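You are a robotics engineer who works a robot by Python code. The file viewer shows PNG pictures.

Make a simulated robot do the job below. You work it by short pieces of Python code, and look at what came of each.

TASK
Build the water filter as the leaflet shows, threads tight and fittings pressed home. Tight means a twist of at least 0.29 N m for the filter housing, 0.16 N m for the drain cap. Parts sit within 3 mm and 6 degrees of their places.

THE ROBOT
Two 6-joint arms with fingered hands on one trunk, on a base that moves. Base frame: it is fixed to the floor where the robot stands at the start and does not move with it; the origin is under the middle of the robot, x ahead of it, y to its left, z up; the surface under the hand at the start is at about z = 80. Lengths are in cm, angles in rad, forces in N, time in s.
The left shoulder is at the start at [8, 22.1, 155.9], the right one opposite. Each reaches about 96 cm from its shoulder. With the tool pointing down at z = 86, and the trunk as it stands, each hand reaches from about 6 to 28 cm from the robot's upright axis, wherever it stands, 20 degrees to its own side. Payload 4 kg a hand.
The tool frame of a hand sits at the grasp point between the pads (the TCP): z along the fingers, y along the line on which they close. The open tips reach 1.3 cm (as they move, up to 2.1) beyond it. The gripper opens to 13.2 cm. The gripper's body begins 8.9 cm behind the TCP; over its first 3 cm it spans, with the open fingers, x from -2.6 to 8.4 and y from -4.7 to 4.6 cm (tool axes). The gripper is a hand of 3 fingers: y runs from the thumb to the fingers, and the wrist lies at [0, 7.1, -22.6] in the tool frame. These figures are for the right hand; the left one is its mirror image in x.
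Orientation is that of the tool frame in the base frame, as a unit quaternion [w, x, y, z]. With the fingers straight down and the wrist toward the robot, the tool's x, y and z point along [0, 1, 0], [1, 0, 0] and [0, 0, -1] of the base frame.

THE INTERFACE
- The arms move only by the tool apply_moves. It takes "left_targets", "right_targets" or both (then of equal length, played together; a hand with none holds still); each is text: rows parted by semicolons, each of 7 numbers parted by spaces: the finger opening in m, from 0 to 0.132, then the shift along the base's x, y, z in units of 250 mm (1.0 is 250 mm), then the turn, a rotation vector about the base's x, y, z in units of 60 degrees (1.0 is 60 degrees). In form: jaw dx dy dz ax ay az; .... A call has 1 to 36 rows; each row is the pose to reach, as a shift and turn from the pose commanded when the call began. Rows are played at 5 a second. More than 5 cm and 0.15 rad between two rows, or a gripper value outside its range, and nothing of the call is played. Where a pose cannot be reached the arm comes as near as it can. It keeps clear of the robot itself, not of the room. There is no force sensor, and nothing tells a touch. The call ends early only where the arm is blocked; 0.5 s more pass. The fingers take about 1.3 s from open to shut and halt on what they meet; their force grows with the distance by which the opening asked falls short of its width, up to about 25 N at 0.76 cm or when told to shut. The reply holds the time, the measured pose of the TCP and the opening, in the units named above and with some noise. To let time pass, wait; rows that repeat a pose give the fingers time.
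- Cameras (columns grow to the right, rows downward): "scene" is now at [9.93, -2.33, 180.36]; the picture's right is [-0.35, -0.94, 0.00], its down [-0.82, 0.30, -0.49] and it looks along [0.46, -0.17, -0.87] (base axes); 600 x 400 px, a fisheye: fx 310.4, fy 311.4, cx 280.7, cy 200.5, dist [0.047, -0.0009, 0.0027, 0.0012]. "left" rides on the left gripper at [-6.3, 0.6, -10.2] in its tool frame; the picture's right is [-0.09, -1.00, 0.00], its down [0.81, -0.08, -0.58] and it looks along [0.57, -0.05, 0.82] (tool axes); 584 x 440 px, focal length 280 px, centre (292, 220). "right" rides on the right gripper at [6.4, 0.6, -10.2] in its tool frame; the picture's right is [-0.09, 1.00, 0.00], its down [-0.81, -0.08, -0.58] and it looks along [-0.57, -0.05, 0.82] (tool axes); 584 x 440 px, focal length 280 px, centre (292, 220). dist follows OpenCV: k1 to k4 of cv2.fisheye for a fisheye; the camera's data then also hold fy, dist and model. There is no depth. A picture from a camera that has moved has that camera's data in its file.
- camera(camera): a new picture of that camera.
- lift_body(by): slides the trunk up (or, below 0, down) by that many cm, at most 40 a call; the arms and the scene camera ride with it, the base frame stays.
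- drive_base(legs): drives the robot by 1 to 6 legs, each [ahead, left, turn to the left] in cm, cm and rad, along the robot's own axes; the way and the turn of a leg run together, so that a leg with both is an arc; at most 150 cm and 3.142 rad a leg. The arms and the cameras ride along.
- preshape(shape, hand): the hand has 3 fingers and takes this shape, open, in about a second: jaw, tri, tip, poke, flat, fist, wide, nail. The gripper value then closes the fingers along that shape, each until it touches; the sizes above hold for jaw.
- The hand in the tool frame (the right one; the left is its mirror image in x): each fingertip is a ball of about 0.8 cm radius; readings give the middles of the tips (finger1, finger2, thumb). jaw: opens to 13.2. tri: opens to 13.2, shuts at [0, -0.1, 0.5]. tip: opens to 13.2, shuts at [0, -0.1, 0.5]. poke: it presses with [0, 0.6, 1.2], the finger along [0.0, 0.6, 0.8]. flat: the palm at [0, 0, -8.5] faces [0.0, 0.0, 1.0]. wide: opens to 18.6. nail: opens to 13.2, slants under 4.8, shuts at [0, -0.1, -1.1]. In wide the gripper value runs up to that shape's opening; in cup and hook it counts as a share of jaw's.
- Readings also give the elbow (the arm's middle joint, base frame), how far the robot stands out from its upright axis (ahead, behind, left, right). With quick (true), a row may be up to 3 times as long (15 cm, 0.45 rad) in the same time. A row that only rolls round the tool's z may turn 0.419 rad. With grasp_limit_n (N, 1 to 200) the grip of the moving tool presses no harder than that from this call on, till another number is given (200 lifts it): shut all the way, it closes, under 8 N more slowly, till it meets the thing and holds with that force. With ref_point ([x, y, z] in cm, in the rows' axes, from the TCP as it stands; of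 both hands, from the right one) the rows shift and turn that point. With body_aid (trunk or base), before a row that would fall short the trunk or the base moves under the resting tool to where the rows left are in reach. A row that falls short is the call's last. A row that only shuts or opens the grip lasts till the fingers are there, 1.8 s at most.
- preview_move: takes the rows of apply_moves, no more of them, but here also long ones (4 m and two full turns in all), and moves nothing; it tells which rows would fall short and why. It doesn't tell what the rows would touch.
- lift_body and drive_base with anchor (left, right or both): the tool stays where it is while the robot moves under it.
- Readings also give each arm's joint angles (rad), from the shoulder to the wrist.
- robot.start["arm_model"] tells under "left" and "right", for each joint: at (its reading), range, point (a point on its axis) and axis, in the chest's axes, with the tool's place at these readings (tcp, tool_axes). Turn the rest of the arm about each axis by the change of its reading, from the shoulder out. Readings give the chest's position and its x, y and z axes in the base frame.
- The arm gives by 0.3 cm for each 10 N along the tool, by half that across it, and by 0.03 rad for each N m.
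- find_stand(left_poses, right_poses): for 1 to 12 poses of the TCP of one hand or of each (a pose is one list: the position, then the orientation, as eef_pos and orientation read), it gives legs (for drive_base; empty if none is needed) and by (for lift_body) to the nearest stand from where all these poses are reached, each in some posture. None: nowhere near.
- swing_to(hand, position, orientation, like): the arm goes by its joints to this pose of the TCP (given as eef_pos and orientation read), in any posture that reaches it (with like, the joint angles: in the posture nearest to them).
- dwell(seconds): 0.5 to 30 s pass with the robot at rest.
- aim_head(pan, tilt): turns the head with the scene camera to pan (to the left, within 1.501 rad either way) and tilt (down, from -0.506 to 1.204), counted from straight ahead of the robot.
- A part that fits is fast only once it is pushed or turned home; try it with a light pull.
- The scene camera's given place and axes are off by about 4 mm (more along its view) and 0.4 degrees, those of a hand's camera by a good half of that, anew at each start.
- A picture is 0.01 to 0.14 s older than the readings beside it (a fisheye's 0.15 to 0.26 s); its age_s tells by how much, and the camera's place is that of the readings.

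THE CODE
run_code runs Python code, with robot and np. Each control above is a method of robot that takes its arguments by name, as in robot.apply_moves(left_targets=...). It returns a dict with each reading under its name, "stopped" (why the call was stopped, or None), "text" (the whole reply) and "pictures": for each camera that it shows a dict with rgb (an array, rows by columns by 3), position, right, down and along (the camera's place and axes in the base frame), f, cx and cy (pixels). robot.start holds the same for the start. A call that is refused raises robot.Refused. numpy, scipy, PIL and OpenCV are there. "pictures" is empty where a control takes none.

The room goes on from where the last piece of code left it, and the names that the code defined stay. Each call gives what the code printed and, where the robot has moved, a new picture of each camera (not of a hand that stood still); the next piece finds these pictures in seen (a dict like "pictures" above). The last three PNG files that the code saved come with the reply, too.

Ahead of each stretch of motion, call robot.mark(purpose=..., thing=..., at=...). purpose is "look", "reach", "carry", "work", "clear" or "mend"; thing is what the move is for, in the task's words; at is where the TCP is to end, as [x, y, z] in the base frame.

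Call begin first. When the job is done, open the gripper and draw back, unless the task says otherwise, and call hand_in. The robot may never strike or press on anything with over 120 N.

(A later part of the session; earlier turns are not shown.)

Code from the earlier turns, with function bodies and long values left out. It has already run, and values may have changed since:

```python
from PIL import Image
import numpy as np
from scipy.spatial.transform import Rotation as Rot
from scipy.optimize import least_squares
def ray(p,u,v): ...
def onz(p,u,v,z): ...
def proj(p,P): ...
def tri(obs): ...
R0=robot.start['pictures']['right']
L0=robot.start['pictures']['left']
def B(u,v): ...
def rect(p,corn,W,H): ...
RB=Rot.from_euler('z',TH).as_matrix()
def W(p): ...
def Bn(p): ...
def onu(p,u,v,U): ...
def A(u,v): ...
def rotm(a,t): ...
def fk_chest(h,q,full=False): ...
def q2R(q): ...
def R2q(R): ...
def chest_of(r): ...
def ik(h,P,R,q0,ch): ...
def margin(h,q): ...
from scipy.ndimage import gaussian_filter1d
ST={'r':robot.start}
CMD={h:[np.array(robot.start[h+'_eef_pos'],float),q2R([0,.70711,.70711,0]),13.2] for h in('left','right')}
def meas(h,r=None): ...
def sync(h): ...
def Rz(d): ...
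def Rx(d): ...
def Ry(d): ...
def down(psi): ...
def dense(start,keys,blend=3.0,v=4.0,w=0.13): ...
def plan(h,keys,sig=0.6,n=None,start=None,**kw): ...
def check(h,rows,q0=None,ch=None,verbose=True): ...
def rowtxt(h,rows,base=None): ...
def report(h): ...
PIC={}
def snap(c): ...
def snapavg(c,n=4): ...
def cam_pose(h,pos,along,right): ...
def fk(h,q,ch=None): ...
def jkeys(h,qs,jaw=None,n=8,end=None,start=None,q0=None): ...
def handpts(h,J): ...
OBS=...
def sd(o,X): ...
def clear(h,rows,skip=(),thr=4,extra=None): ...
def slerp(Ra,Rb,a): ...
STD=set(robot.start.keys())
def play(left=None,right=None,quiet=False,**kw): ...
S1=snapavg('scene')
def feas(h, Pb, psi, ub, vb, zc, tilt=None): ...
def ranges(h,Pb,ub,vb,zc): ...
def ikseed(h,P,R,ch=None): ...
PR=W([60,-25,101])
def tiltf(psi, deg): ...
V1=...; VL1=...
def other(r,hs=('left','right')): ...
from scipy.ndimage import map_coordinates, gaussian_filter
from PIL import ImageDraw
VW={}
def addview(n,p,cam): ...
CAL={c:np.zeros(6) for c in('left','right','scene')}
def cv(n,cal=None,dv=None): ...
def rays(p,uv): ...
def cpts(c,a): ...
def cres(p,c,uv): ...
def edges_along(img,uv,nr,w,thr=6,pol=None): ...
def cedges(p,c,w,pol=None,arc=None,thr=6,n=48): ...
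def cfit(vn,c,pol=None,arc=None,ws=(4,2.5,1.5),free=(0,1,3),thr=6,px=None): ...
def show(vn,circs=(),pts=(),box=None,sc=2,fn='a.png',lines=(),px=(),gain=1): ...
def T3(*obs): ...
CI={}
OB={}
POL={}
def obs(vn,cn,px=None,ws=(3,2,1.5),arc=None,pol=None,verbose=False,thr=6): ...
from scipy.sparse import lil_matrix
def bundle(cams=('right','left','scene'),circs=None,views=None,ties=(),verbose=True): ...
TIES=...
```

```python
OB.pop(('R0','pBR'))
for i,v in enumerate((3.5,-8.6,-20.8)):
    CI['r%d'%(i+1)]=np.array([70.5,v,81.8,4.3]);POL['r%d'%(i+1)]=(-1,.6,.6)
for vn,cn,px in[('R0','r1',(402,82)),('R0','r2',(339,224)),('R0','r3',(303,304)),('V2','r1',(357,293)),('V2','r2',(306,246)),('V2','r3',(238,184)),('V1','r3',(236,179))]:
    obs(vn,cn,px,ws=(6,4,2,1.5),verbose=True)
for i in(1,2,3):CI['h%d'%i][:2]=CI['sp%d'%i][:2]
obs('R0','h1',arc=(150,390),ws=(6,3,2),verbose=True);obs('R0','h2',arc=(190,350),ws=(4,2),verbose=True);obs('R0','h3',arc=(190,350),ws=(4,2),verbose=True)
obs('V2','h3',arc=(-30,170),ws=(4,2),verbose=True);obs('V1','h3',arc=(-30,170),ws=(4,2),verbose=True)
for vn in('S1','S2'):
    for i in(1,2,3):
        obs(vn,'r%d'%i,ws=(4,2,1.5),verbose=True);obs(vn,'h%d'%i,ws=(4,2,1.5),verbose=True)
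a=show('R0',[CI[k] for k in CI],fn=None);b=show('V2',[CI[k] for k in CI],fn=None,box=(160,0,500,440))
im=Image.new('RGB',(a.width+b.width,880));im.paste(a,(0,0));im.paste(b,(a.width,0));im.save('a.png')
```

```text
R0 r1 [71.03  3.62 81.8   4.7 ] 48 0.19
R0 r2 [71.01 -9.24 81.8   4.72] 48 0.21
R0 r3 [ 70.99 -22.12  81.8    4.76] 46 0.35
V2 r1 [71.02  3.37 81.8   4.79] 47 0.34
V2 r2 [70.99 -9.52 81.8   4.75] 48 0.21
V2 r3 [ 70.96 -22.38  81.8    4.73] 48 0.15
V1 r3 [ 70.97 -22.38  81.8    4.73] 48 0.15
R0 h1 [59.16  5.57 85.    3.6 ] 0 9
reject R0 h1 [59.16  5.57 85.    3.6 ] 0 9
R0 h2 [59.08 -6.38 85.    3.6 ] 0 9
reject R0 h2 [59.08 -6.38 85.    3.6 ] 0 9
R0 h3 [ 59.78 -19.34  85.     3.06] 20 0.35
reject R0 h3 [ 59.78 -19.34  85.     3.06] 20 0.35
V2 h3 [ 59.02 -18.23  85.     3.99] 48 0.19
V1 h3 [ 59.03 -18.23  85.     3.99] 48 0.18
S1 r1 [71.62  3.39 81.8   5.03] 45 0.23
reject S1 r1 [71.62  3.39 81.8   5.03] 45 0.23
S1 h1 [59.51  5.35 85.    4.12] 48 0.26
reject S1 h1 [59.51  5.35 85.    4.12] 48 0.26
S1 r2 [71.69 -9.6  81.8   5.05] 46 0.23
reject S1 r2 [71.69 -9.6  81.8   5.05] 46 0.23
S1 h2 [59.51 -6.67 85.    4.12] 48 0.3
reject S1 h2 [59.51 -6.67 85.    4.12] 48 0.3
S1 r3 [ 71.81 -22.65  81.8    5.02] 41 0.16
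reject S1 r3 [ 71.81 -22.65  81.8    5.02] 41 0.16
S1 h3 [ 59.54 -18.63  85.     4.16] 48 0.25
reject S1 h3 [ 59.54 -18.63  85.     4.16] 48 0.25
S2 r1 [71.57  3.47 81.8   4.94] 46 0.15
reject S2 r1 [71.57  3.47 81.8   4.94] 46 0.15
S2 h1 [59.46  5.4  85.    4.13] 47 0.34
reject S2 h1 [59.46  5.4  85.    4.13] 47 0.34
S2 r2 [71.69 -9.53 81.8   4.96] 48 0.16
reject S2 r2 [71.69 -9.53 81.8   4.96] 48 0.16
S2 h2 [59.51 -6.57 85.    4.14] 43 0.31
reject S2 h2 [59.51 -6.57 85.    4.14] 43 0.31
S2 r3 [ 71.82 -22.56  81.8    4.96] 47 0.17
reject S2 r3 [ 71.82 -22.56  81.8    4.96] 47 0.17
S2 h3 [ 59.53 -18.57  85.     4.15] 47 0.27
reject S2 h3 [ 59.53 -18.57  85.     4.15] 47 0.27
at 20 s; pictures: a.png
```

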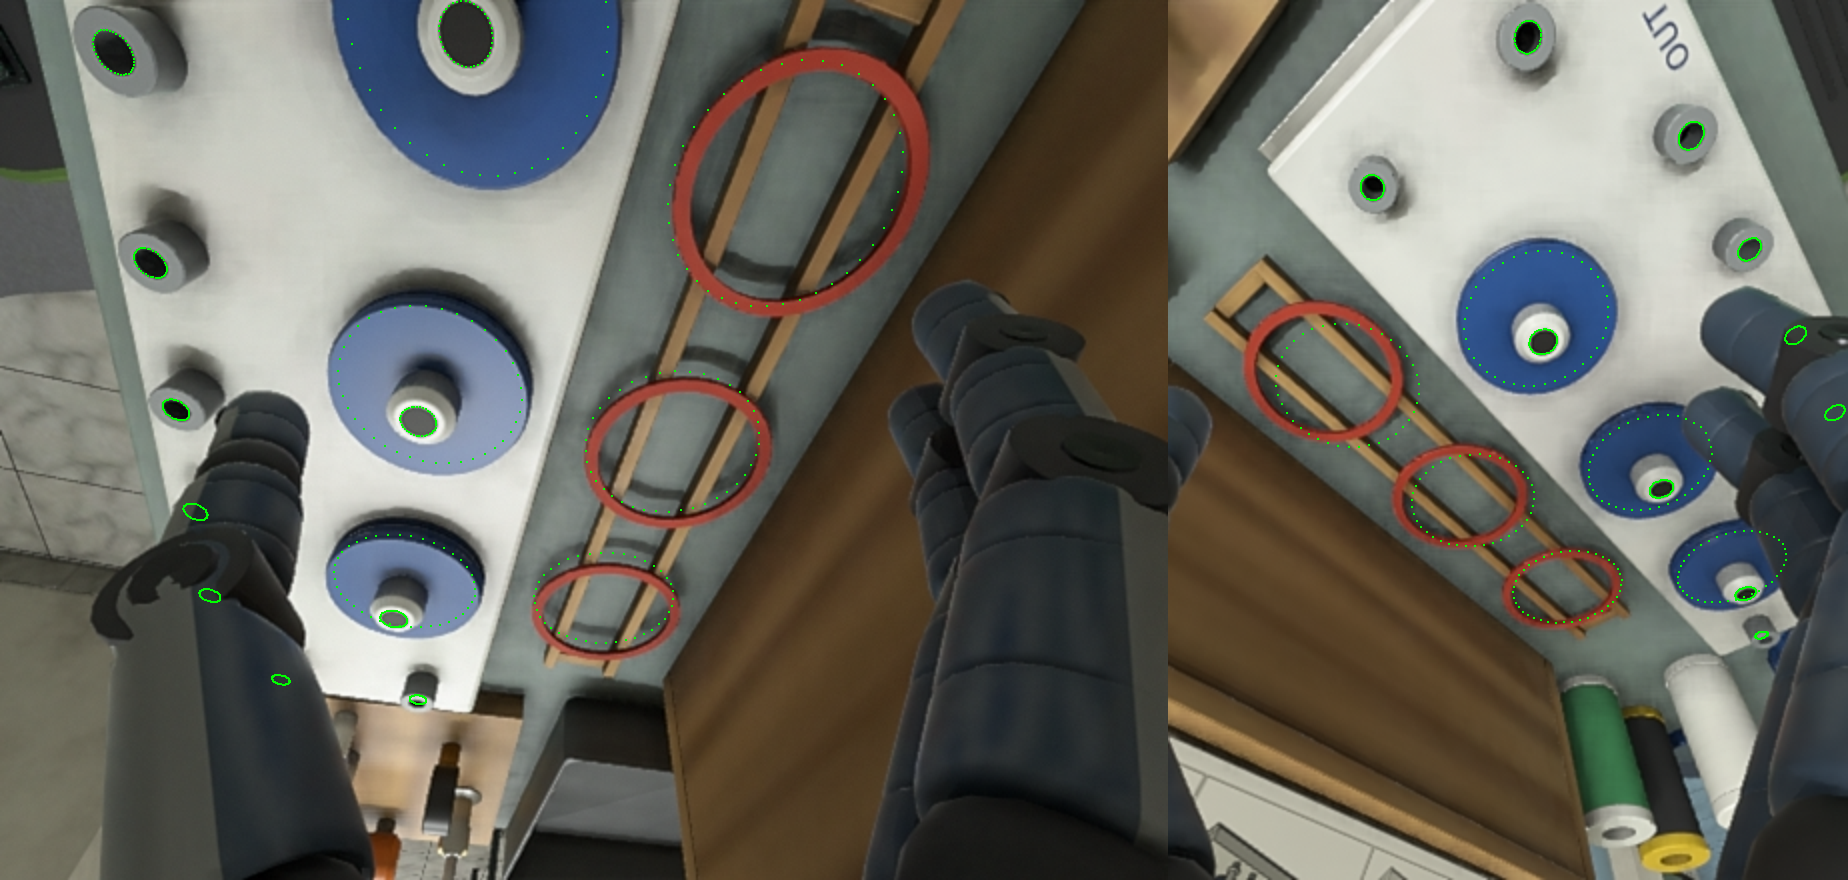

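```python
import inspect
for i,v in enumerate((3.5,-9.4,-22.3)):CI['r%d'%(i+1)]=np.array([71,v,81.7,4.8]);CI['h%d'%(i+1)][3]=4.03
obs('R0','h1',arc=(170,370),ws=(4,2),verbose=True);obs('R0','h2',arc=(190,350),ws=(4,2),verbose=True);obs('R0','h3',arc=(190,350),ws=(4,2),verbose=True)
for vn in('S1','S2'):
    for i in(1,2,3):
        obs(vn,'r%d'%i,ws=(4,2,1.5));obs(vn,'h%d'%i,ws=(4,2,1.5))
def bundle(cams=('right','left','scene'),circs=None,views=None,ties=None,verbose=True):
    ties=TIES if ties is None else ties
    keys=[k for k in OB if (circs is None or k[1] in circs) and (views is None or k[0] in views)]
    cs=sorted({k[1] for k in keys});vs=sorted({k[0] for k in keys});cams=list(cams)
    ix={};x0=[];sg=[];mu=[]
    for c in cams:
        ix['K',c]=len(x0);x0+=list(CAL[c]);mu+=[0]*6;sg+=([.4,.4,.6]+[.007]*3) if c=='scene' else ([.2,.2,.3]+[.004]*3)
    for v in vs:
        ix['V',v]=len(x0);x0+=list(VW[v]['dv']);mu+=[0]*6;sg+=[.05]*3+[.0015]*3
    for c in cs:
        ix['C',c]=len(x0);x0+=list(CI[c]);mu+=list(CI[c]);sg+=[3,3,1.5,1]
    x0,sg,mu=map(np.array,(x0,sg,mu))
    def vw(v,x):
        c=VW[v]['cam'];return cv(v,x[ix['K',c]:ix['K',c]+6] if c in cams else CAL[c],x[ix['V',v]:ix['V',v]+6])
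    def one(k,x,p):
        E=OB[k];i=ix['C',k[1]];r=cres(p,x[i:i+4],E)
        return (r-r.mean()*(.9 if p['cam']=='scene' else .6))*np.sqrt(4/len(E))/.25
    def fun(x):
        P={v:vw(v,x) for v in vs};out=[one(k,x,P[k[0]]) for k in keys]
        t=[(x[ix['C',a]+j]-x[ix['C',b]+j]-d)/s for a,b,j,d,s in ties if a in cs and b in cs]
        return np.concatenate(out+[(x-mu)/sg,np.array(t)])
    n=len(fun(x0));S=lil_matrix((n,len(x0)),dtype=int);r=0
    for k in keys:
        m=len(OB[k]);c=VW[k[0]]['cam']
        for key,l in((('K',c),6),(('V',k[0]),6),(('C',k[1]),4)):
            if key in ix:S[r:r+m,ix[key]:ix[key]+l]=1
        r+=m
    for i in range(len(x0)):S[r+i,i]=1
    r+=len(x0)
    for a,b,j,d,s in ties:
        if a in cs and b in cs:S[r,ix['C',a]+j]=1;S[r,ix['C',b]+j]=1;r+=1
    from scipy.optimize._numdiff import approx_derivative, group_columns
    S=S.tocsr();grp=group_columns(S);x=x0.copy()
    for it in range(6):
        f=fun(x);J=approx_derivative(fun,x,method='2-point',sparsity=(S,grp),abs_step=1e-5,f0=f).toarray()
        H=J.T@J;dx=-np.linalg.solve(H,J.T@f);x+=dx
        if np.abs(dx/sg).max()<1e-3:break
    sd_=np.sqrt(np.diag(np.linalg.inv(H)))
    for c in cams:
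        i=ix['K',c];CAL[c]=x[i:i+6].copy()
        if verbose:print(c,np.round(x[i:i+3],2),np.round(np.degrees(x[i+3:i+6]),2),'sd',np.round(sd_[i:i+3],2),np.round(np.degrees(sd_[i+3:i+6]),2))
    for v in vs:VW[v]['dv']=x[ix['V',v]:ix['V',v]+6].copy()
    for c in cs:
        i=ix['C',c];CI[c]=x[i:i+4].copy()
        if verbose is True or (verbose and c in verbose):print(' ',c,np.round(CI[c],2),'sd',np.round(sd_[i:i+3],2),sum(k[1]==c for k in keys))
    w=[(round(float(np.std(cres(cv(k[0]),CI[k[1]],OB[k]))),2),k) for k in keys]
    print('worst',sorted(w)[::-1][:4])
TIES+=[('r1',b,j,0,.02) for b in('r2','r3') for j in(2,3)]+[('h%d'%i,'sp%d'%i,j,0,.03) for i in(1,2,3) for j in(0,1)]
bundle(cams=('right','scene'))
print(ST['r']['right_fingertips'])
P,R=meas('right');tips=Bn(P+np.array(ST['r']['right_fingertips'])@R.T)
show('V2',[CI[k] for k in CI],pts=tips,box=(100,100,540,300),sc=3.5,gain=1.5)
```

```text
R0 h1 [59.14  5.57 85.    4.  ] 44 0.16
R0 h2 [59.01 -6.71 85.    3.95] 46 0.17
R0 h3 [ 58.92 -19.04  85.     3.94] 48 0.09
right [-0.29 -0.11  0.13] [-0.09  0.09  0.09] sd [0.08 0.15 0.18] [0.1  0.12 0.15]
scene [ 0.29 -1.26  0.11] [-0.99 -0.25  0.46] sd [0.28 0.29 0.45] [0.16 0.16 0.19]
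  h1 [59.08  5.66 84.97  3.98] sd [0.09 0.11 0.23] 3
  h2 [59.   -6.38 84.97  3.98] sd [0.07 0.06 0.23] 3
  h3 [ 58.95 -18.37  84.97   3.98] sd [0.06 0.05 0.23] 5
  p2 [49.62  2.71 85.59  0.51] sd [0.34 0.15 0.48] 1
  p3 [49.6  -3.25 85.59  0.5 ] sd [0.34 0.28 0.48] 1
  p4 [49.59 -9.2  85.59  0.49] sd [0.34 0.42 0.48] 1
  p5 [ 49.46 -15.37  85.59   0.5 ] sd [0.15 0.3  0.48] 2
  p6 [ 49.42 -21.36  85.59   0.5 ] sd [0.15 0.2  0.48] 2
  pBR [ 60.6  -28.42  85.59   0.5 ] sd [0.12 0.09 0.48] 2
  pFR [ 52.59 -28.38  85.59   0.5 ] sd [0.11 0.1  0.48] 2
  r1 [71.14  3.71 81.24  4.79] sd [0.08 0.1  0.24] 4
  r2 [71.12 -9.34 81.24  4.79] sd [0.05 0.05 0.24] 4
  r3 [ 71.12 -22.36  81.24   4.79] sd [0.06 0.06 0.24] 5
  sp1 [59.06  5.66 86.86  0.67] sd [0.09 0.11 0.23] 3
  sp2 [59.01 -6.36 86.87  0.66] sd [0.07 0.06 0.23] 3
  sp3 [ 58.96 -18.35  86.85   0.65] sd [0.06 0.05 0.23] 3
worst [(0.36, ('S2', 'h1')), (0.35, ('R0', 'h3')), (0.32, ('V2', 'r1')), (0.32, ('S1', 'h3'))]
[[1.15, 6.08, 0.39], [-1.16, 6.13, 0.46], [-0.05, -6.2, 0.48]]
at 20 s; pictures: a.png
```

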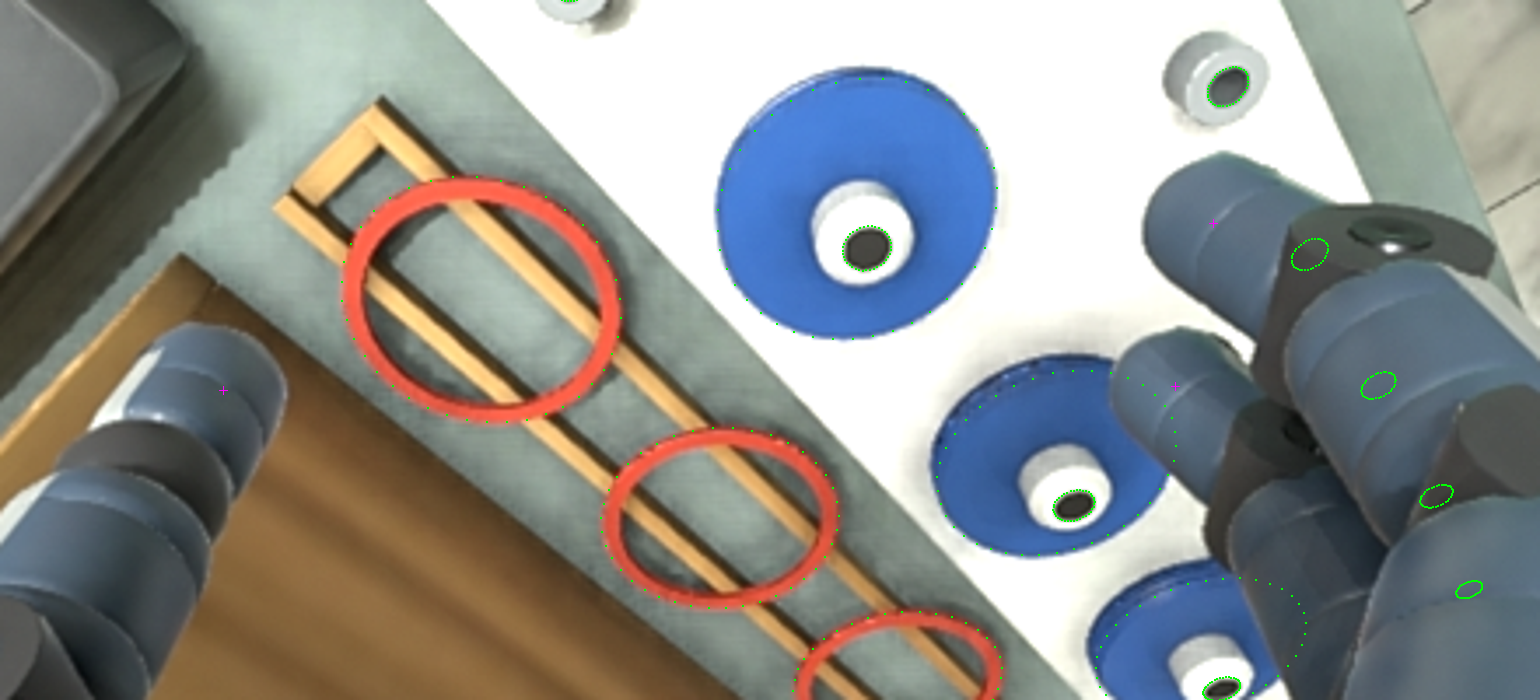

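```python
HANDV=lambda:[v for v in VW if VW[v]['cam']!='scene']
bundle(cams=('right',),views=HANDV(),verbose=['h1','h3','r1','r3','sp3','p6','p3'])
for vn,h,arc in(('R0','h2',(40,140)),('R0','h3',(40,140))):
    c=CI[h].copy();c[2]=83.7
    print(h,'foot',cfit(vn,c,pol=(1,1,1),arc=arc,free=(2,),ws=(5,3,2))[::2])
for vn,r_ in(('R0','r1'),('R0','r2'),('V2','r3')):
    c=CI[r_].copy();c[3]=4.2
    print(r_,'inner',cfit(vn,c,pol=(1,-.6,-.6),ws=(4,2,1.5))[::2],'outer',cfit(vn,CI[r_],pol=(-1,.6,.6))[::2])
a=show('R0',box=(200,260,360,380),sc=6,fn=None,gain=1.4);b=show('V2',box=(130,60,290,180),sc=6,fn=None,gain=1.3)
im=Image.new('RGB',(1920,720));im.paste(a,(0,0));im.paste(b,(960,0));im.save('a.png')
```

```text
right [-0.25 -0.03  0.09] [-0.16  0.02  0.15] sd [0.09 0.15 0.25] [0.1  0.13 0.18]
  h1 [59.16  5.61 85.28  3.93] sd [0.11 0.17 0.24] 1
  h3 [ 58.96 -18.39  85.28   3.93] sd [0.09 0.06 0.24] 3
  p3 [49.62 -3.3  85.72  0.5 ] sd [0.36 0.29 0.48] 1
  p6 [ 49.46 -21.29  85.72   0.5 ] sd [0.18 0.21 0.48] 2
  r1 [71.12  3.63 81.46  4.77] sd [0.09 0.15 0.25] 2
  r3 [ 71.06 -22.34  81.46   4.77] sd [0.06 0.07 0.25] 3
  sp3 [ 58.97 -18.35  87.05   0.65] sd [0.09 0.06 0.23] 3
worst [(0.29, ('V2', 'r1')), (0.27, ('R0', 'r3')), (0.21, ('V2', 'h3')), (0.21, ('R0', 'h3'))]
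h2 foot (array([59.045, -6.382, 83.847,  3.928]), np.float64(0.2730910158193752))
h3 foot (array([ 58.959, -18.386,  83.254,   3.932]), np.float64(0.2558728904618541))
r1 inner (array([71.077,  3.645, 81.456,  4.041]), np.float64(0.25334924716383217)) outer (array([71.124,  3.636, 81.456,  4.763]), np.float64(0.19665100426278814))
r2 inner (array([71.061, -9.335, 81.458,  4.015]), np.float64(0.23697560024209882)) outer (array([71.082, -9.365, 81.458,  4.771]), np.float64(0.1788493586614694))
r3 inner (array([ 71.051, -22.34 ,  81.458,   4.007]), np.float64(0.26718107721847856)) outer (array([ 71.07 , -22.336,  81.458,   4.771]), np.float64(0.13315192802845507))
at 20 s; pictures: a.png
```

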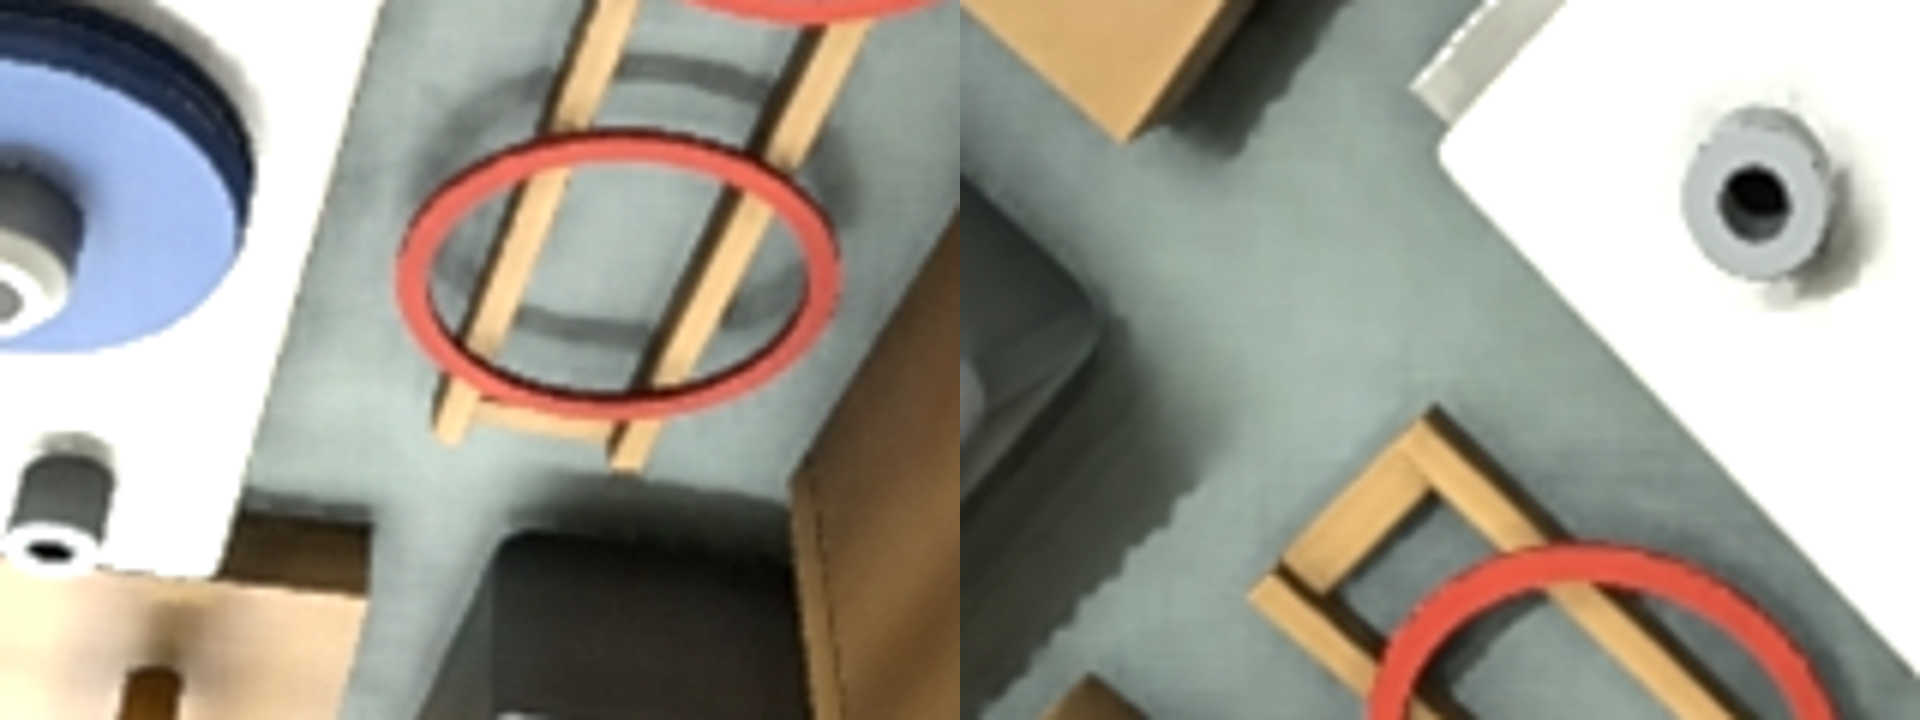

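```python
print('rail back',T3(('R0',303.8,338.2),('V2',180.2,156.8)))
print('rail front',T3(('R0',274.6,333.6),('V2',206.3,130.3)))
print('plate corner',T3(('R0',235.5,355.5),('V2',209.3,85)))
print('board corner',T3(('R0',260.8,359),('V2',130+(1125-960)/6-.4,60+143/6-.4)))
def BP(h): return Bn(CMD[h][0])
def K(Pb=None,R=None,J=None,v=None,w=0.13):
    if R is not None and np.isscalar(R):R=down(R)
    return (None if Pb is None else W(Pb),R,J,v,w)
def go(h,keys,skip=(),sig=0.6,thr=3,minc=0.3,dry=False,extra=None,**kw):
    rows=plan(h,keys,sig=sig);q,mm,bad=check(h,rows);c=clear(h,rows,skip=skip,thr=thr,extra=extra)
    if dry:return rows
    if bad or any(x[0]<minc for x in c.values()):print('NOT PLAYED');return False
    return play(**{h:rows},**kw)
def mark(p,t,Pb): robot.mark(purpose=p,thing=t,at=[float(x) for x in W(Pb)])
OBS['chest']=('box',(79.3,-31,80),(98,13.8,99.6));OBS['chesttop']=('box',(78.3,-31.5,97.5),(98,14,99.6))
c=CI['r3']
mark('reach','O-ring',[c[0],c[1],81.9])
go('right',[K([c[0]-1.5,c[1],92],145,10.8),K([c[0],c[1],86],145,10.8,2.5)])
addview('V3',snapavg('right'),'right')
```

```text
rail back (array([ 73.214, -29.271,  81.195]), [array([-0.5, -0.3]), array([-0.5,  0.5])])
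rail front (array([ 68.785, -29.268,  81.139]), [array([-1.2, -0.8]), array([-1.4,  1.3])])
plate corner (array([ 64.132, -31.807,  83.725]), [array([-0.5, -0.2]), array([-0.6,  0.5])])
board corner (array([ 68.246, -35.215,  81.906]), [array([0.1, 0.1]), array([ 0.1, -0.1])])
right 8 rows; margins [1.72 1.29 0.47 2.38 0.33 0.41] err 0.0000 jump 0.14 bad [] end q [-0.15  0.3   0.    1.44 -0.48 -1.23 -2.35]
  clearance {'chesttop': (2.6, 7, 14), 'chest': (2.1, 7, 9), 'plate': (2.0, 7, 0)}
  right at [ 71.1  -22.46  86.16] err [ 0.03 -0.12  0.16] rot [0.2 0.1 0.1] grip 10.91 q [-0.148, 0.293, 0.0, 1.464, -0.48, -1.244, -2.354]
at 23 s; pictures: scene, right
```

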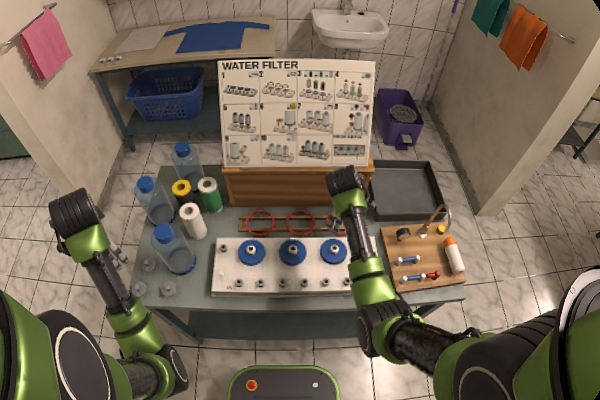

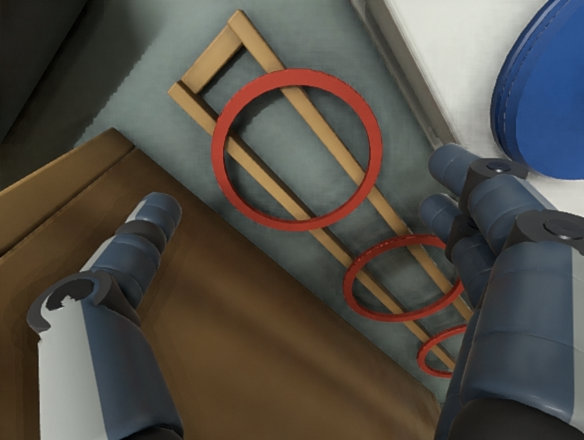

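```python
obs('V3','r3',ws=(5,2,1.5),verbose=True);obs('V3','r2',ws=(4,2,1.5),verbose=True,arc=(-150,60))
OB.pop(('V3','r2'),None)
bundle(cams=('right',),views=HANDV(),verbose=['h3','r3','sp3'])
def toolray(vn,u,v):
    o,d=ray(cv(vn),u,v);P,R=VW[vn]['tool'];Rb=RB.T@R;return Rb.T@(o-Bn(P)),Rb.T@d
def toolx(vn,u,v,x):
    o,d=toolray(vn,u,v);return o+d*(x-o[0])/d[0]
for n,px,x in(('f1 distal joint',(497,167),2.0),('its outer rim',(527,172),2.0),('f1 2nd joint',(563,229),2.1),('thumb 2nd joint',(68,300),1.0),('its outer rim',(27,312),1.0)):print(n,toolx('V3',*px,x))
print(ST['r']['right_fingertips'])
print('flange',onz(cv('V3'),437,146,80.3),'plate edge',onz(cv('V3'),452,143,83.72))
show('V3',[CI['r3'],CI['h3']],box=(340,0,584,260),sc=4,gain=1.4)
```

```text
V3 r3 [ 71.14 -22.04  81.46   4.79] 48 0.18
V3 r2 [70.97 -8.95 81.46  4.94] 40 0.22
right [-0.35 -0.06 -0.03] [-0.21  0.18 -0.11] sd [0.07 0.14 0.21] [0.09 0.12 0.16]
  h3 [ 58.96 -18.42  85.36   3.94] sd [0.07 0.06 0.23] 3
  r3 [ 71.1  -22.29  81.54   4.77] sd [0.06 0.06 0.23] 4
  sp3 [ 58.97 -18.38  87.13   0.65] sd [0.07 0.06 0.23] 3
worst [(0.29, ('V2', 'r1')), (0.28, ('R0', 'r3')), (0.21, ('V2', 'h3')), (0.21, ('R0', 'h2'))]
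f1 distal joint [ 2.     6.668 -1.791]
its outer rim [ 2.     7.281 -2.274]
f1 2nd joint [ 2.1    6.097 -5.178]
thumb 2nd joint [ 1.    -5.925 -5.398]
its outer rim [ 1.    -6.797 -5.712]
[[1.24, 6.18, 0.52], [-1.16, 6.15, 0.42], [-0.05, -6.2, 0.48]]
flange [ 64.352 -17.35   80.3  ] plate edge [ 64.355 -19.202  83.72 ]
at 23 s; pictures: a.png
```

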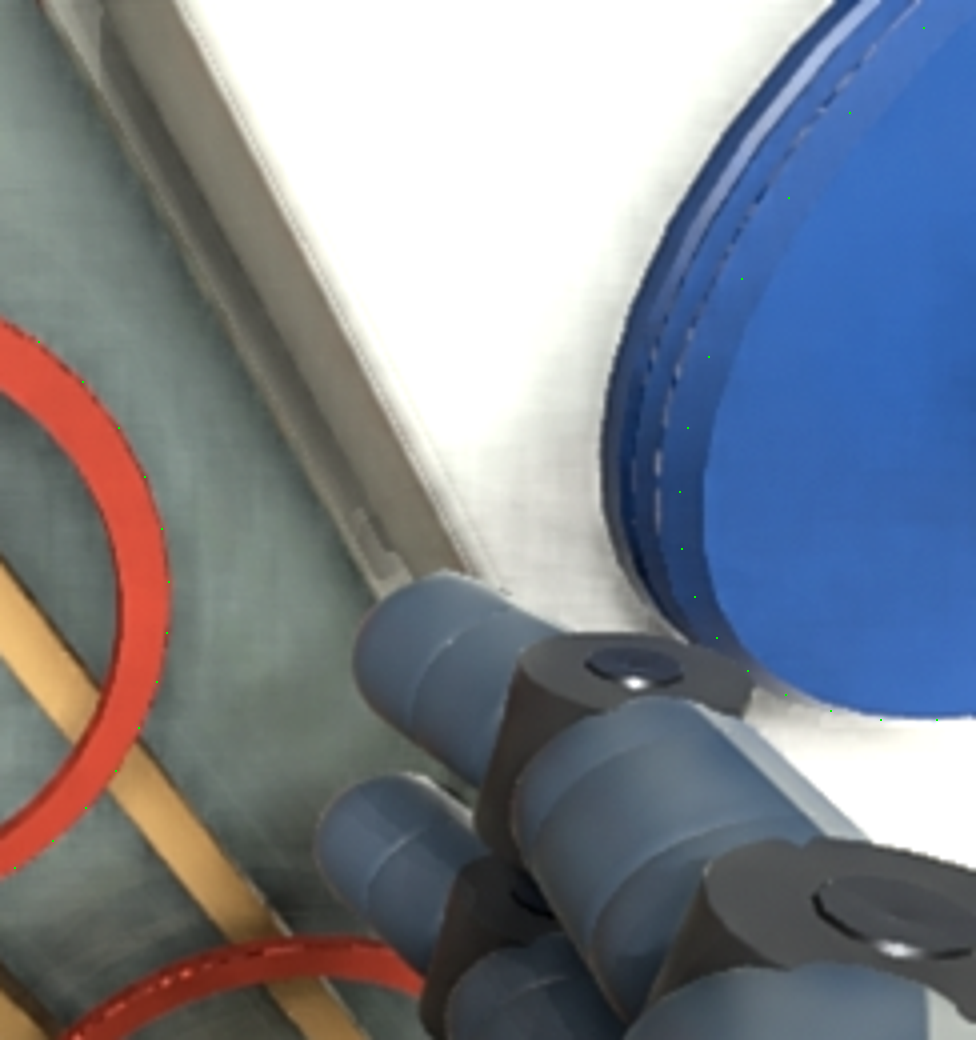

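```python
def ydir(psi): return np.array([np.cos(np.radians(psi)),np.sin(np.radians(psi)),0])
def grip(h,J,N=None,**kw):
    if N is not None:kw['grasp_limit_n']=N
    return play(**{h:[(CMD[h][0],CMD[h][1],J)]},**kw)
sync('right')
c=CI['r3'];G=np.array([c[0],c[1],81.88])-0.2*ydir(141)
go('right',[K(G+[0,0,2.5],141,10.2,2),K(G,141,10.2,1.2)],skip=('plate','bench'))
addview('V4',snapavg('right'),'right')
print(cfit('V4',CI['r3'],pol=(-1,.6,.6))[::2],ST['r']['right_fingertips'])
```

```text
right 5 rows; margins [1.71 1.46 1.14 2.32 0.78 0.68] err 0.0001 jump 0.06 bad [] end q [-0.15  0.32  0.    1.3  -0.54 -1.16 -2.21]
  clearance {'chest': (2.1, 0, 9), 'chesttop': (2.5, 0, 14)}
  right at [ 71.41 -22.29  81.87] err [ 0.15  0.13 -0.01] rot [-0.1  0.1  0. ] grip 10.12 q [-0.157, 0.309, 0.0, 1.314, -0.543, -1.168, -2.21]
(array([ 71.172, -22.182,  81.544,   4.854]), np.float64(0.27426023028248636)) [[1.27, 6.01, 0.51], [-1.19, 5.87, 0.51], [-0.04, -5.99, 0.35]]
at 25 s; pictures: scene, right
```

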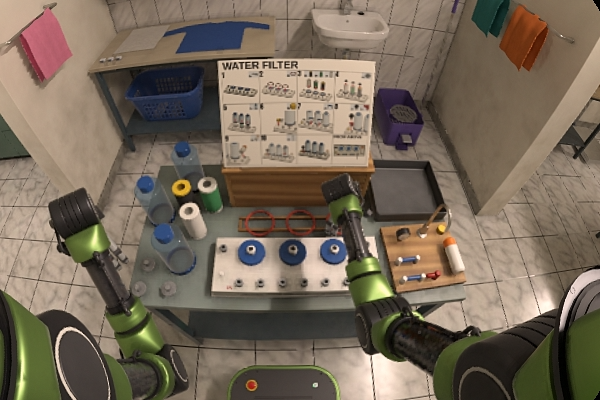

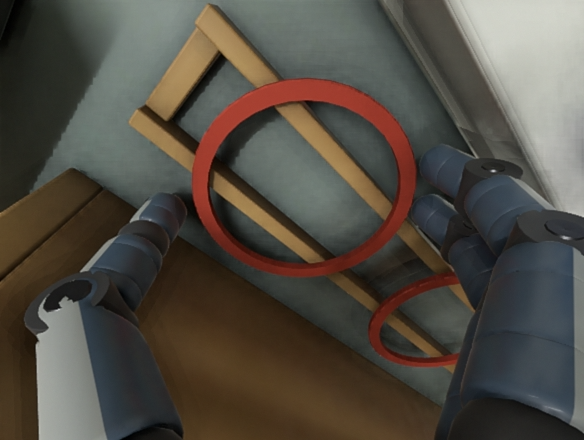

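```python
grip('right',8.0,N=7)
print(ST['r']['right_fingertips'])
addview('V5',snapavg('right'),'right')
h=CI['h3']
mark('carry','O-ring',[h[0],h[1],85])
go('right',[K(G+[0,0,3],141,None,1.5),K(G+[-1,0.3,7],141,None,3),K([h[0]+2,h[1]-.5,90],141),K([h[0],h[1],88.6],141,None,2)],skip=('plate','bench'))
print(ST['r']['right_fingertips'])
addview('V6',snapavg('right'),'right')
```

```text
right at [ 71.4  -22.29  81.84] err [ 0.14  0.13 -0.04] rot [-0.1  0.1  0. ] grip 8.83 q [-0.157, 0.309, 0.0, 1.314, -0.545, -1.166, -2.21]
[[1.22, 5.25, 0.5], [-1.19, 5.33, 0.51], [-0.02, -5.31, 0.33]]
right 9 rows; margins [1.56 1.18 0.7  2.3  0.53 0.7 ] err 0.0002 jump 0.12 bad [] end q [-0.3   0.03  0.    1.87 -0.56 -1.48 -2.23]
  clearance {'chest': (2.9, 1, 10), 'chesttop': (2.7, 2, 14)}
  right at [ 59.05 -18.38  88.75] err [0.09 0.04 0.15] rot [-0.1 -0.1  0. ] grip 8.71 q [-0.307, 0.024, 0.0, 1.881, -0.567, -1.482, -2.232]
[[1.22, 5.2, 0.47], [-1.21, 5.21, 0.48], [-0.02, -5.31, 0.33]]
at 28 s; pictures: scene, right
```

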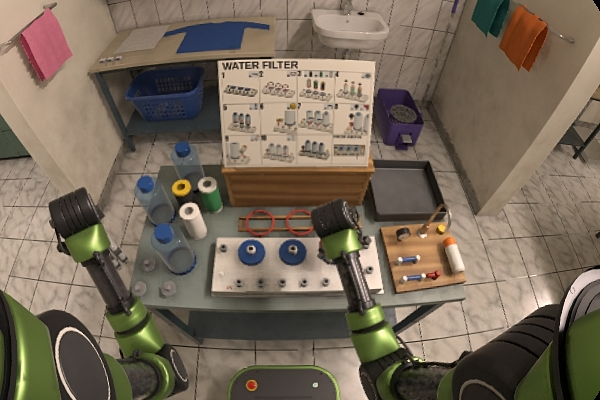

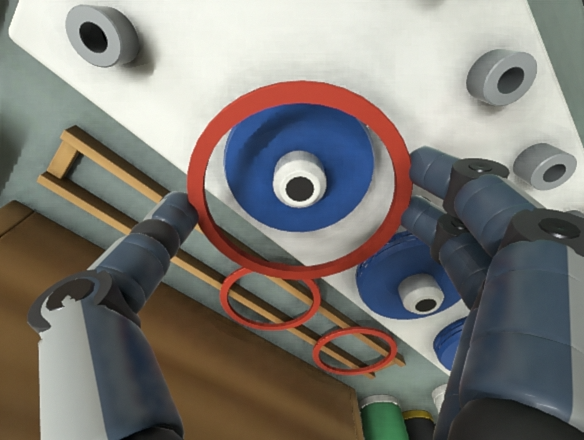

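```python
def objrays(p,uv,c,tilt):
    Rt=Rot.from_rotvec([tilt[0],tilt[1],0]).as_matrix()
    return (p['position']-c)@Rt,rays(p,uv)@Rt
def cylres(p,uv,c,tilt,r,z0,z1,inner=False):
    def f(uv):
        o,d=objrays(p,uv,c,tilt);t0=(z0-o[2])/d[:,2];t1=(z1-o[2])/d[:,2]
        rad=lambda t:np.hypot(o[0]+d[:,0]*t,o[1]+d[:,1]*t)
        if inner:return np.maximum(rad(t0),rad(t1))-r
        ts=-(o[0]*d[:,0]+o[1]*d[:,1])/(d[:,0]**2+d[:,1]**2+1e-12)
        return rad(np.clip(ts,np.minimum(t0,t1),np.maximum(t0,t1)))-r
    f0=f(uv);return f0/np.maximum(np.hypot(f(uv+[.3,0])-f0,f(uv+[0,.3])-f0)/.3,1e-6)
def rededges(vn,c,sign,w=7):
    p=dict(cv(vn));im=p['img'];s=im.sum(2)+20
    red=np.clip((im[...,0]-im[...,1])/s*400,-10,90);p['img']=np.stack([red]*3,-1)
    return cedges(p,c,w,pol=(sign,sign,sign),thr=14,n=90)
def ringfit(vns,c0,dims=None,tilt=False):
    Es=[(cv(v),rededges(v,np.r_[c0,4.8],-1),rededges(v,np.r_[c0,4.0],1)) for v in vns]
    def f(x):
        Ro,Ri,t=dims if dims is not None else x[5:8];tl=x[3:5]
        return np.concatenate([np.r_[cylres(p,a,x[:3],tl,Ro,-t/2,t/2),cylres(p,b,x[:3],tl,Ri,-t/2,t/2,True)] for p,a,b in Es]+[tl*(3 if tilt else 3000)])
    s=least_squares(f,np.r_[c0,0,0,[4.75,4.1,.4] if dims is None else []],loss='cauchy',f_scale=.3)
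    print('  ring',np.round(s.x[:3],3),'tilt',np.round(np.degrees(s.x[3:5]),2),np.round(s.x[5:],3),'n',len(s.fun),'med',np.round(np.median(np.abs(s.fun)),2));return s.x
for cn in('sp3','sp2','p5','p6','pBR'):obs('V6',cn,ws=(5,2,1.5),verbose=True)
obs('V6','h3',arc=(-20,120),ws=(4,2),verbose=True);OB.pop(('V6','h3'),None)
for k in list(OB):
    if k[1][0]=='h' and k[1][1] in '123':OB.pop(k)
bundle(cams=('right',),views=HANDV(),verbose=['sp1','sp2','sp3','p5','p6','pBR','r3'])
x=ringfit(['V2','V3','V4','R0'],CI['r3'][:3]);RDIM=x[5:8]
ringfit(['V4'],CI['r3'][:3],RDIM,True);ringfit(['V5'],CI['r3'][:3],RDIM,True)
x=ringfit(['V6'],Bn(meas('right')[0])+[0,0,-.35],RDIM,True)
print(Bn(meas('right')[0]),VW['V6']['dv'])
```

```text
V6 sp3 [ 59.07 -18.23  87.13   0.67] 48 0.11
V6 sp2 [59.07 -6.19 87.13  0.66] 48 0.09
V6 p5 [ 49.57 -15.28  85.83   0.51] 48 0.09
V6 p6 [ 49.47 -21.4   85.83   0.5 ] 0 9
reject V6 p6 [ 49.47 -21.4   85.83   0.5 ] 0 9
V6 pBR [ 60.72 -28.22  85.83   0.51] 48 0.1
V6 h3 [ 59.1  -18.19  85.36   3.89] 48 0.11
right [-0.31 -0.07 -0.11] [-0.24  0.11 -0.01] sd [0.07 0.13 0.19] [0.09 0.12 0.15]
  p5 [ 49.43 -15.29  85.76   0.51] sd [0.08 0.08 0.22] 3
  p6 [ 49.41 -21.3   85.76   0.51] sd [0.08 0.08 0.22] 2
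  pBR [ 60.64 -28.36  85.76   0.51] sd [0.08 0.07 0.22] 3
  r3 [ 71.08 -22.29  81.62   4.78] sd [0.06 0.05 0.23] 4
  sp1 [59.02  5.69 87.19  0.67] sd [0.08 0.08 0.22] 3
  sp2 [58.98 -6.32 87.19  0.66] sd [0.06 0.05 0.22] 4
  sp3 [ 58.95 -18.34  87.19   0.66] sd [0.06 0.05 0.22] 4
worst [(0.29, ('V2', 'r1')), (0.28, ('R0', 'r3')), (0.2, ('V2', 'r2')), (0.2, ('R0', 'r1'))]
  ring [ 71.041 -22.284  81.653] tilt [-0.  0.] [4.764 4.037 0.367] n 722 med 0.35
  ring [ 71.04  -22.285  81.699] tilt [-0.03  0.41] [] n 182 med 0.32
  ring [ 71.145 -22.321  81.773] tilt [-0.04  0.27] [] n 182 med 0.34
  ring [ 58.915 -18.453  88.403] tilt [ 1.3  -0.28] [] n 179 med 0.8
[ 59.05 -18.38  88.75] [-0.019 -0.083 -0.027  0.001 -0.     0.   ]
at 28 s; pictures: none, as the robot has not moved
```

```python
c0=x[:3]
Ea=rededges('V6',np.r_[c0,4.8],-1);Eb=rededges('V6',np.r_[c0,4.0],1)
t=RDIM[2]/2
show('V6',[np.r_[c0+[0,0,t],RDIM[0]],np.r_[c0+[0,0,t],RDIM[1]]],px=[Ea,Eb],box=(170,65,430,295),sc=5,gain=1.3)
```

```text
at 28 s; pictures: a.png
```

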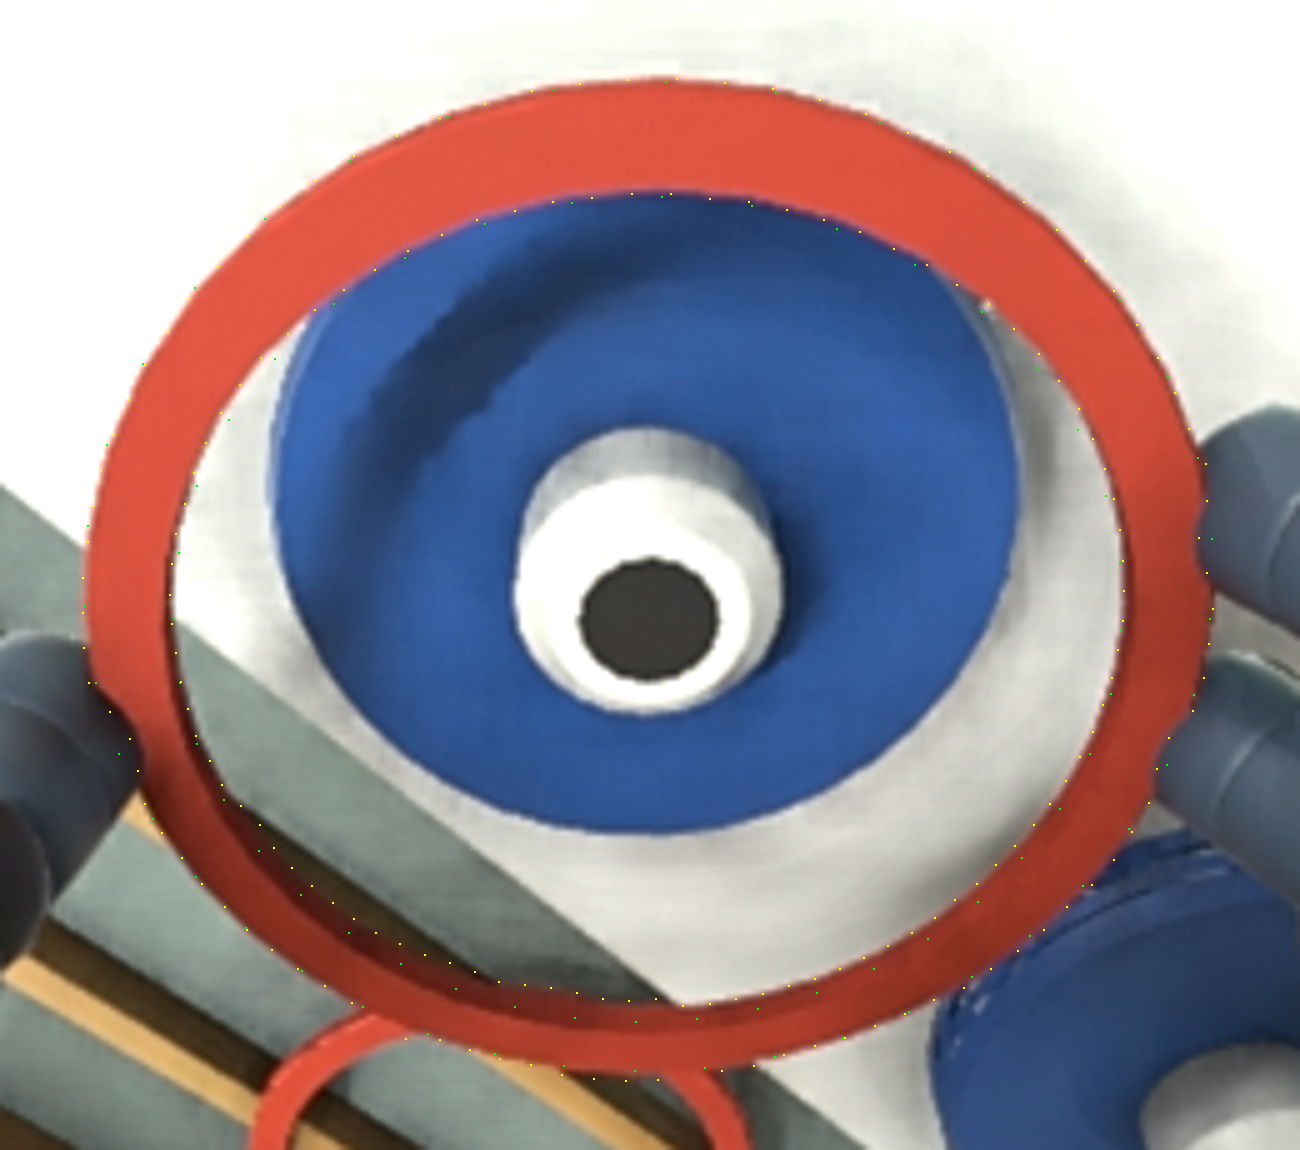

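```python
def rededges(vn,c,sign,w=7):
    p=dict(cv(vn));im=p['img'];red=im[...,0]-im[...,1];p['img']=np.stack([red]*3,-1)
    return cedges(p,c,w,pol=(sign,sign,sign),thr=10,n=90)
x=ringfit(['V2','V3','V4','R0'],CI['r3'][:3]);RDIM=x[5:8]
ringfit(['V4'],CI['r3'][:3],RDIM,True);ringfit(['V5'],CI['r3'][:3],RDIM,True)
x=ringfit(['V6'],c0,RDIM,True);x=ringfit(['V6'],x[:3],RDIM,False)
print(cfit('V6',np.r_[CI['sp3'][:2],85.4,3.8],pol=(1,1,.7),arc=(-20,120),free=(2,3))[::2])
```

```text
ring [ 71.057 -22.31   81.656] tilt [-0.  0.] [4.74  4.07  0.162] n 722 med 0.2
  ring [ 71.019 -22.307  81.753] tilt [-1.67  0.13] [] n 182 med 0.35
  ring [ 71.128 -22.345  81.815] tilt [-1.56  0.53] [] n 182 med 0.35
  ring [ 58.895 -18.468  88.534] tilt [-1.08 -0.05] [] n 180 med 0.46
  ring [ 58.901 -18.466  88.552] tilt [-0. -0.] [] n 180 med 0.41
(array([ 58.952, -18.341,  85.539,   3.849]), np.float64(0.10915911089585623))
at 28 s; pictures: none, as the robot has not moved
```

```python
d=CI['sp3'][:2]-x[:2];T=BP('right')+[d[0],d[1],0];dz=Bn(meas('right')[0])[2]-T[2]
go('right',[K([T[0],T[1],86.6-dz],141,None,1.5),K([T[0],T[1],85.3-dz],141,None,.6)],skip=('plate','bench'))
addview('V7',snapavg('right'),'right')
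x=ringfit(['V7'],np.r_[CI['sp3'][:2],85.05],RDIM,True);print(cfit('V7',CI['sp3'],pol=(1,1,1))[0]);print(ST['r']['right_fingertips'])
```

```text
right 6 rows; margins [1.56 1.17 0.71 2.29 0.54 0.77] err 0.0001 jump 0.02 bad [] end q [-0.31  0.02  0.    1.78 -0.57 -1.39 -2.18]
  clearance {}
  right at [ 58.92 -18.12  85.4 ] err [-0.09  0.18  0.25] rot [0.1 0.1 0. ] grip 8.67 q [-0.311, 0.01, 0.0, 1.796, -0.572, -1.403, -2.178]
  ring [ 58.948 -18.393  85.318] tilt [-0.41 -2.17] [] n 182 med 0.39
[ 59.03  -18.481  87.194   0.675]
[[1.22, 5.2, 0.47], [-1.21, 5.21, 0.48], [-0.02, -5.31, 0.33]]
at 30 s; pictures: scene, right
```

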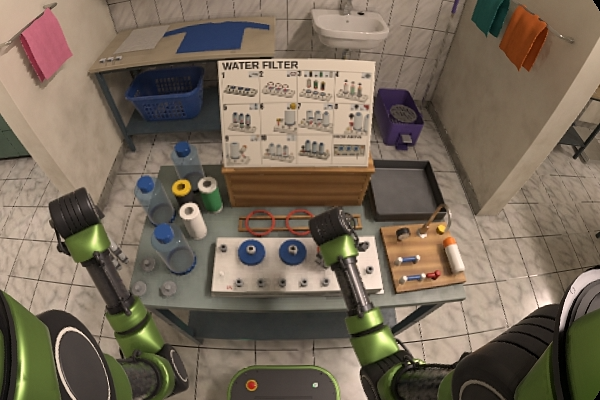

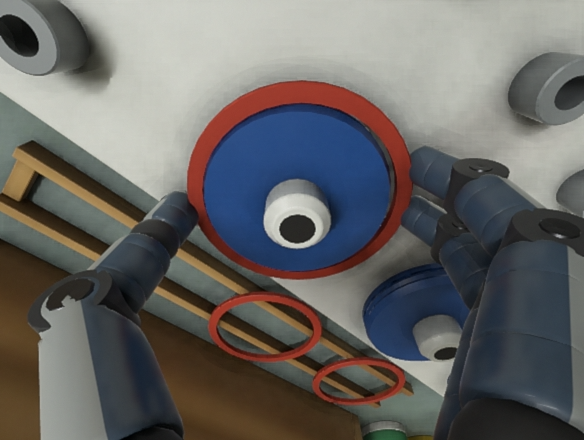

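```python
T=BP('right')+[0.06,-0.06,-0.15]
play(right=[(W(T),down(141),8.0),(W(T),down(141),8.0)],quiet=True)
mark('clear','O-ring',T+[0,0,4])
grip('right',10.2)
go('right',[K(T+[0,0,4],141,None,2)],skip=('plate','bench'))
addview('V8',snapavg('right'),'right')
x=ringfit(['V8'],np.r_[CI['sp3'][:2],84.1],RDIM,True)
```

```text
right at [ 59.1  -18.18  85.28] err [0.04 0.18 0.28] rot [0.3 0.2 0. ] grip 10.31 q [-0.305, 0.016, 0.0, 1.791, -0.567, -1.401, -2.182]
right 4 rows; margins [1.56 1.17 0.7  2.29 0.52 0.77] err 0.0001 jump 0.04 bad [] end q [-0.31  0.03  0.    1.87 -0.56 -1.48 -2.24]
  clearance {}
  right at [ 58.98 -18.17  88.93] err [-0.09  0.19 -0.07] rot [-0.1  0.1  0.1] grip 10.3 q [-0.312, 0.03, 0.0, 1.883, -0.569, -1.492, -2.234]
  ring [ 58.909 -18.321  84.392] tilt [ 0.48 -0.5 ] [] n 147 med 0.19
at 33 s; pictures: scene, right
```

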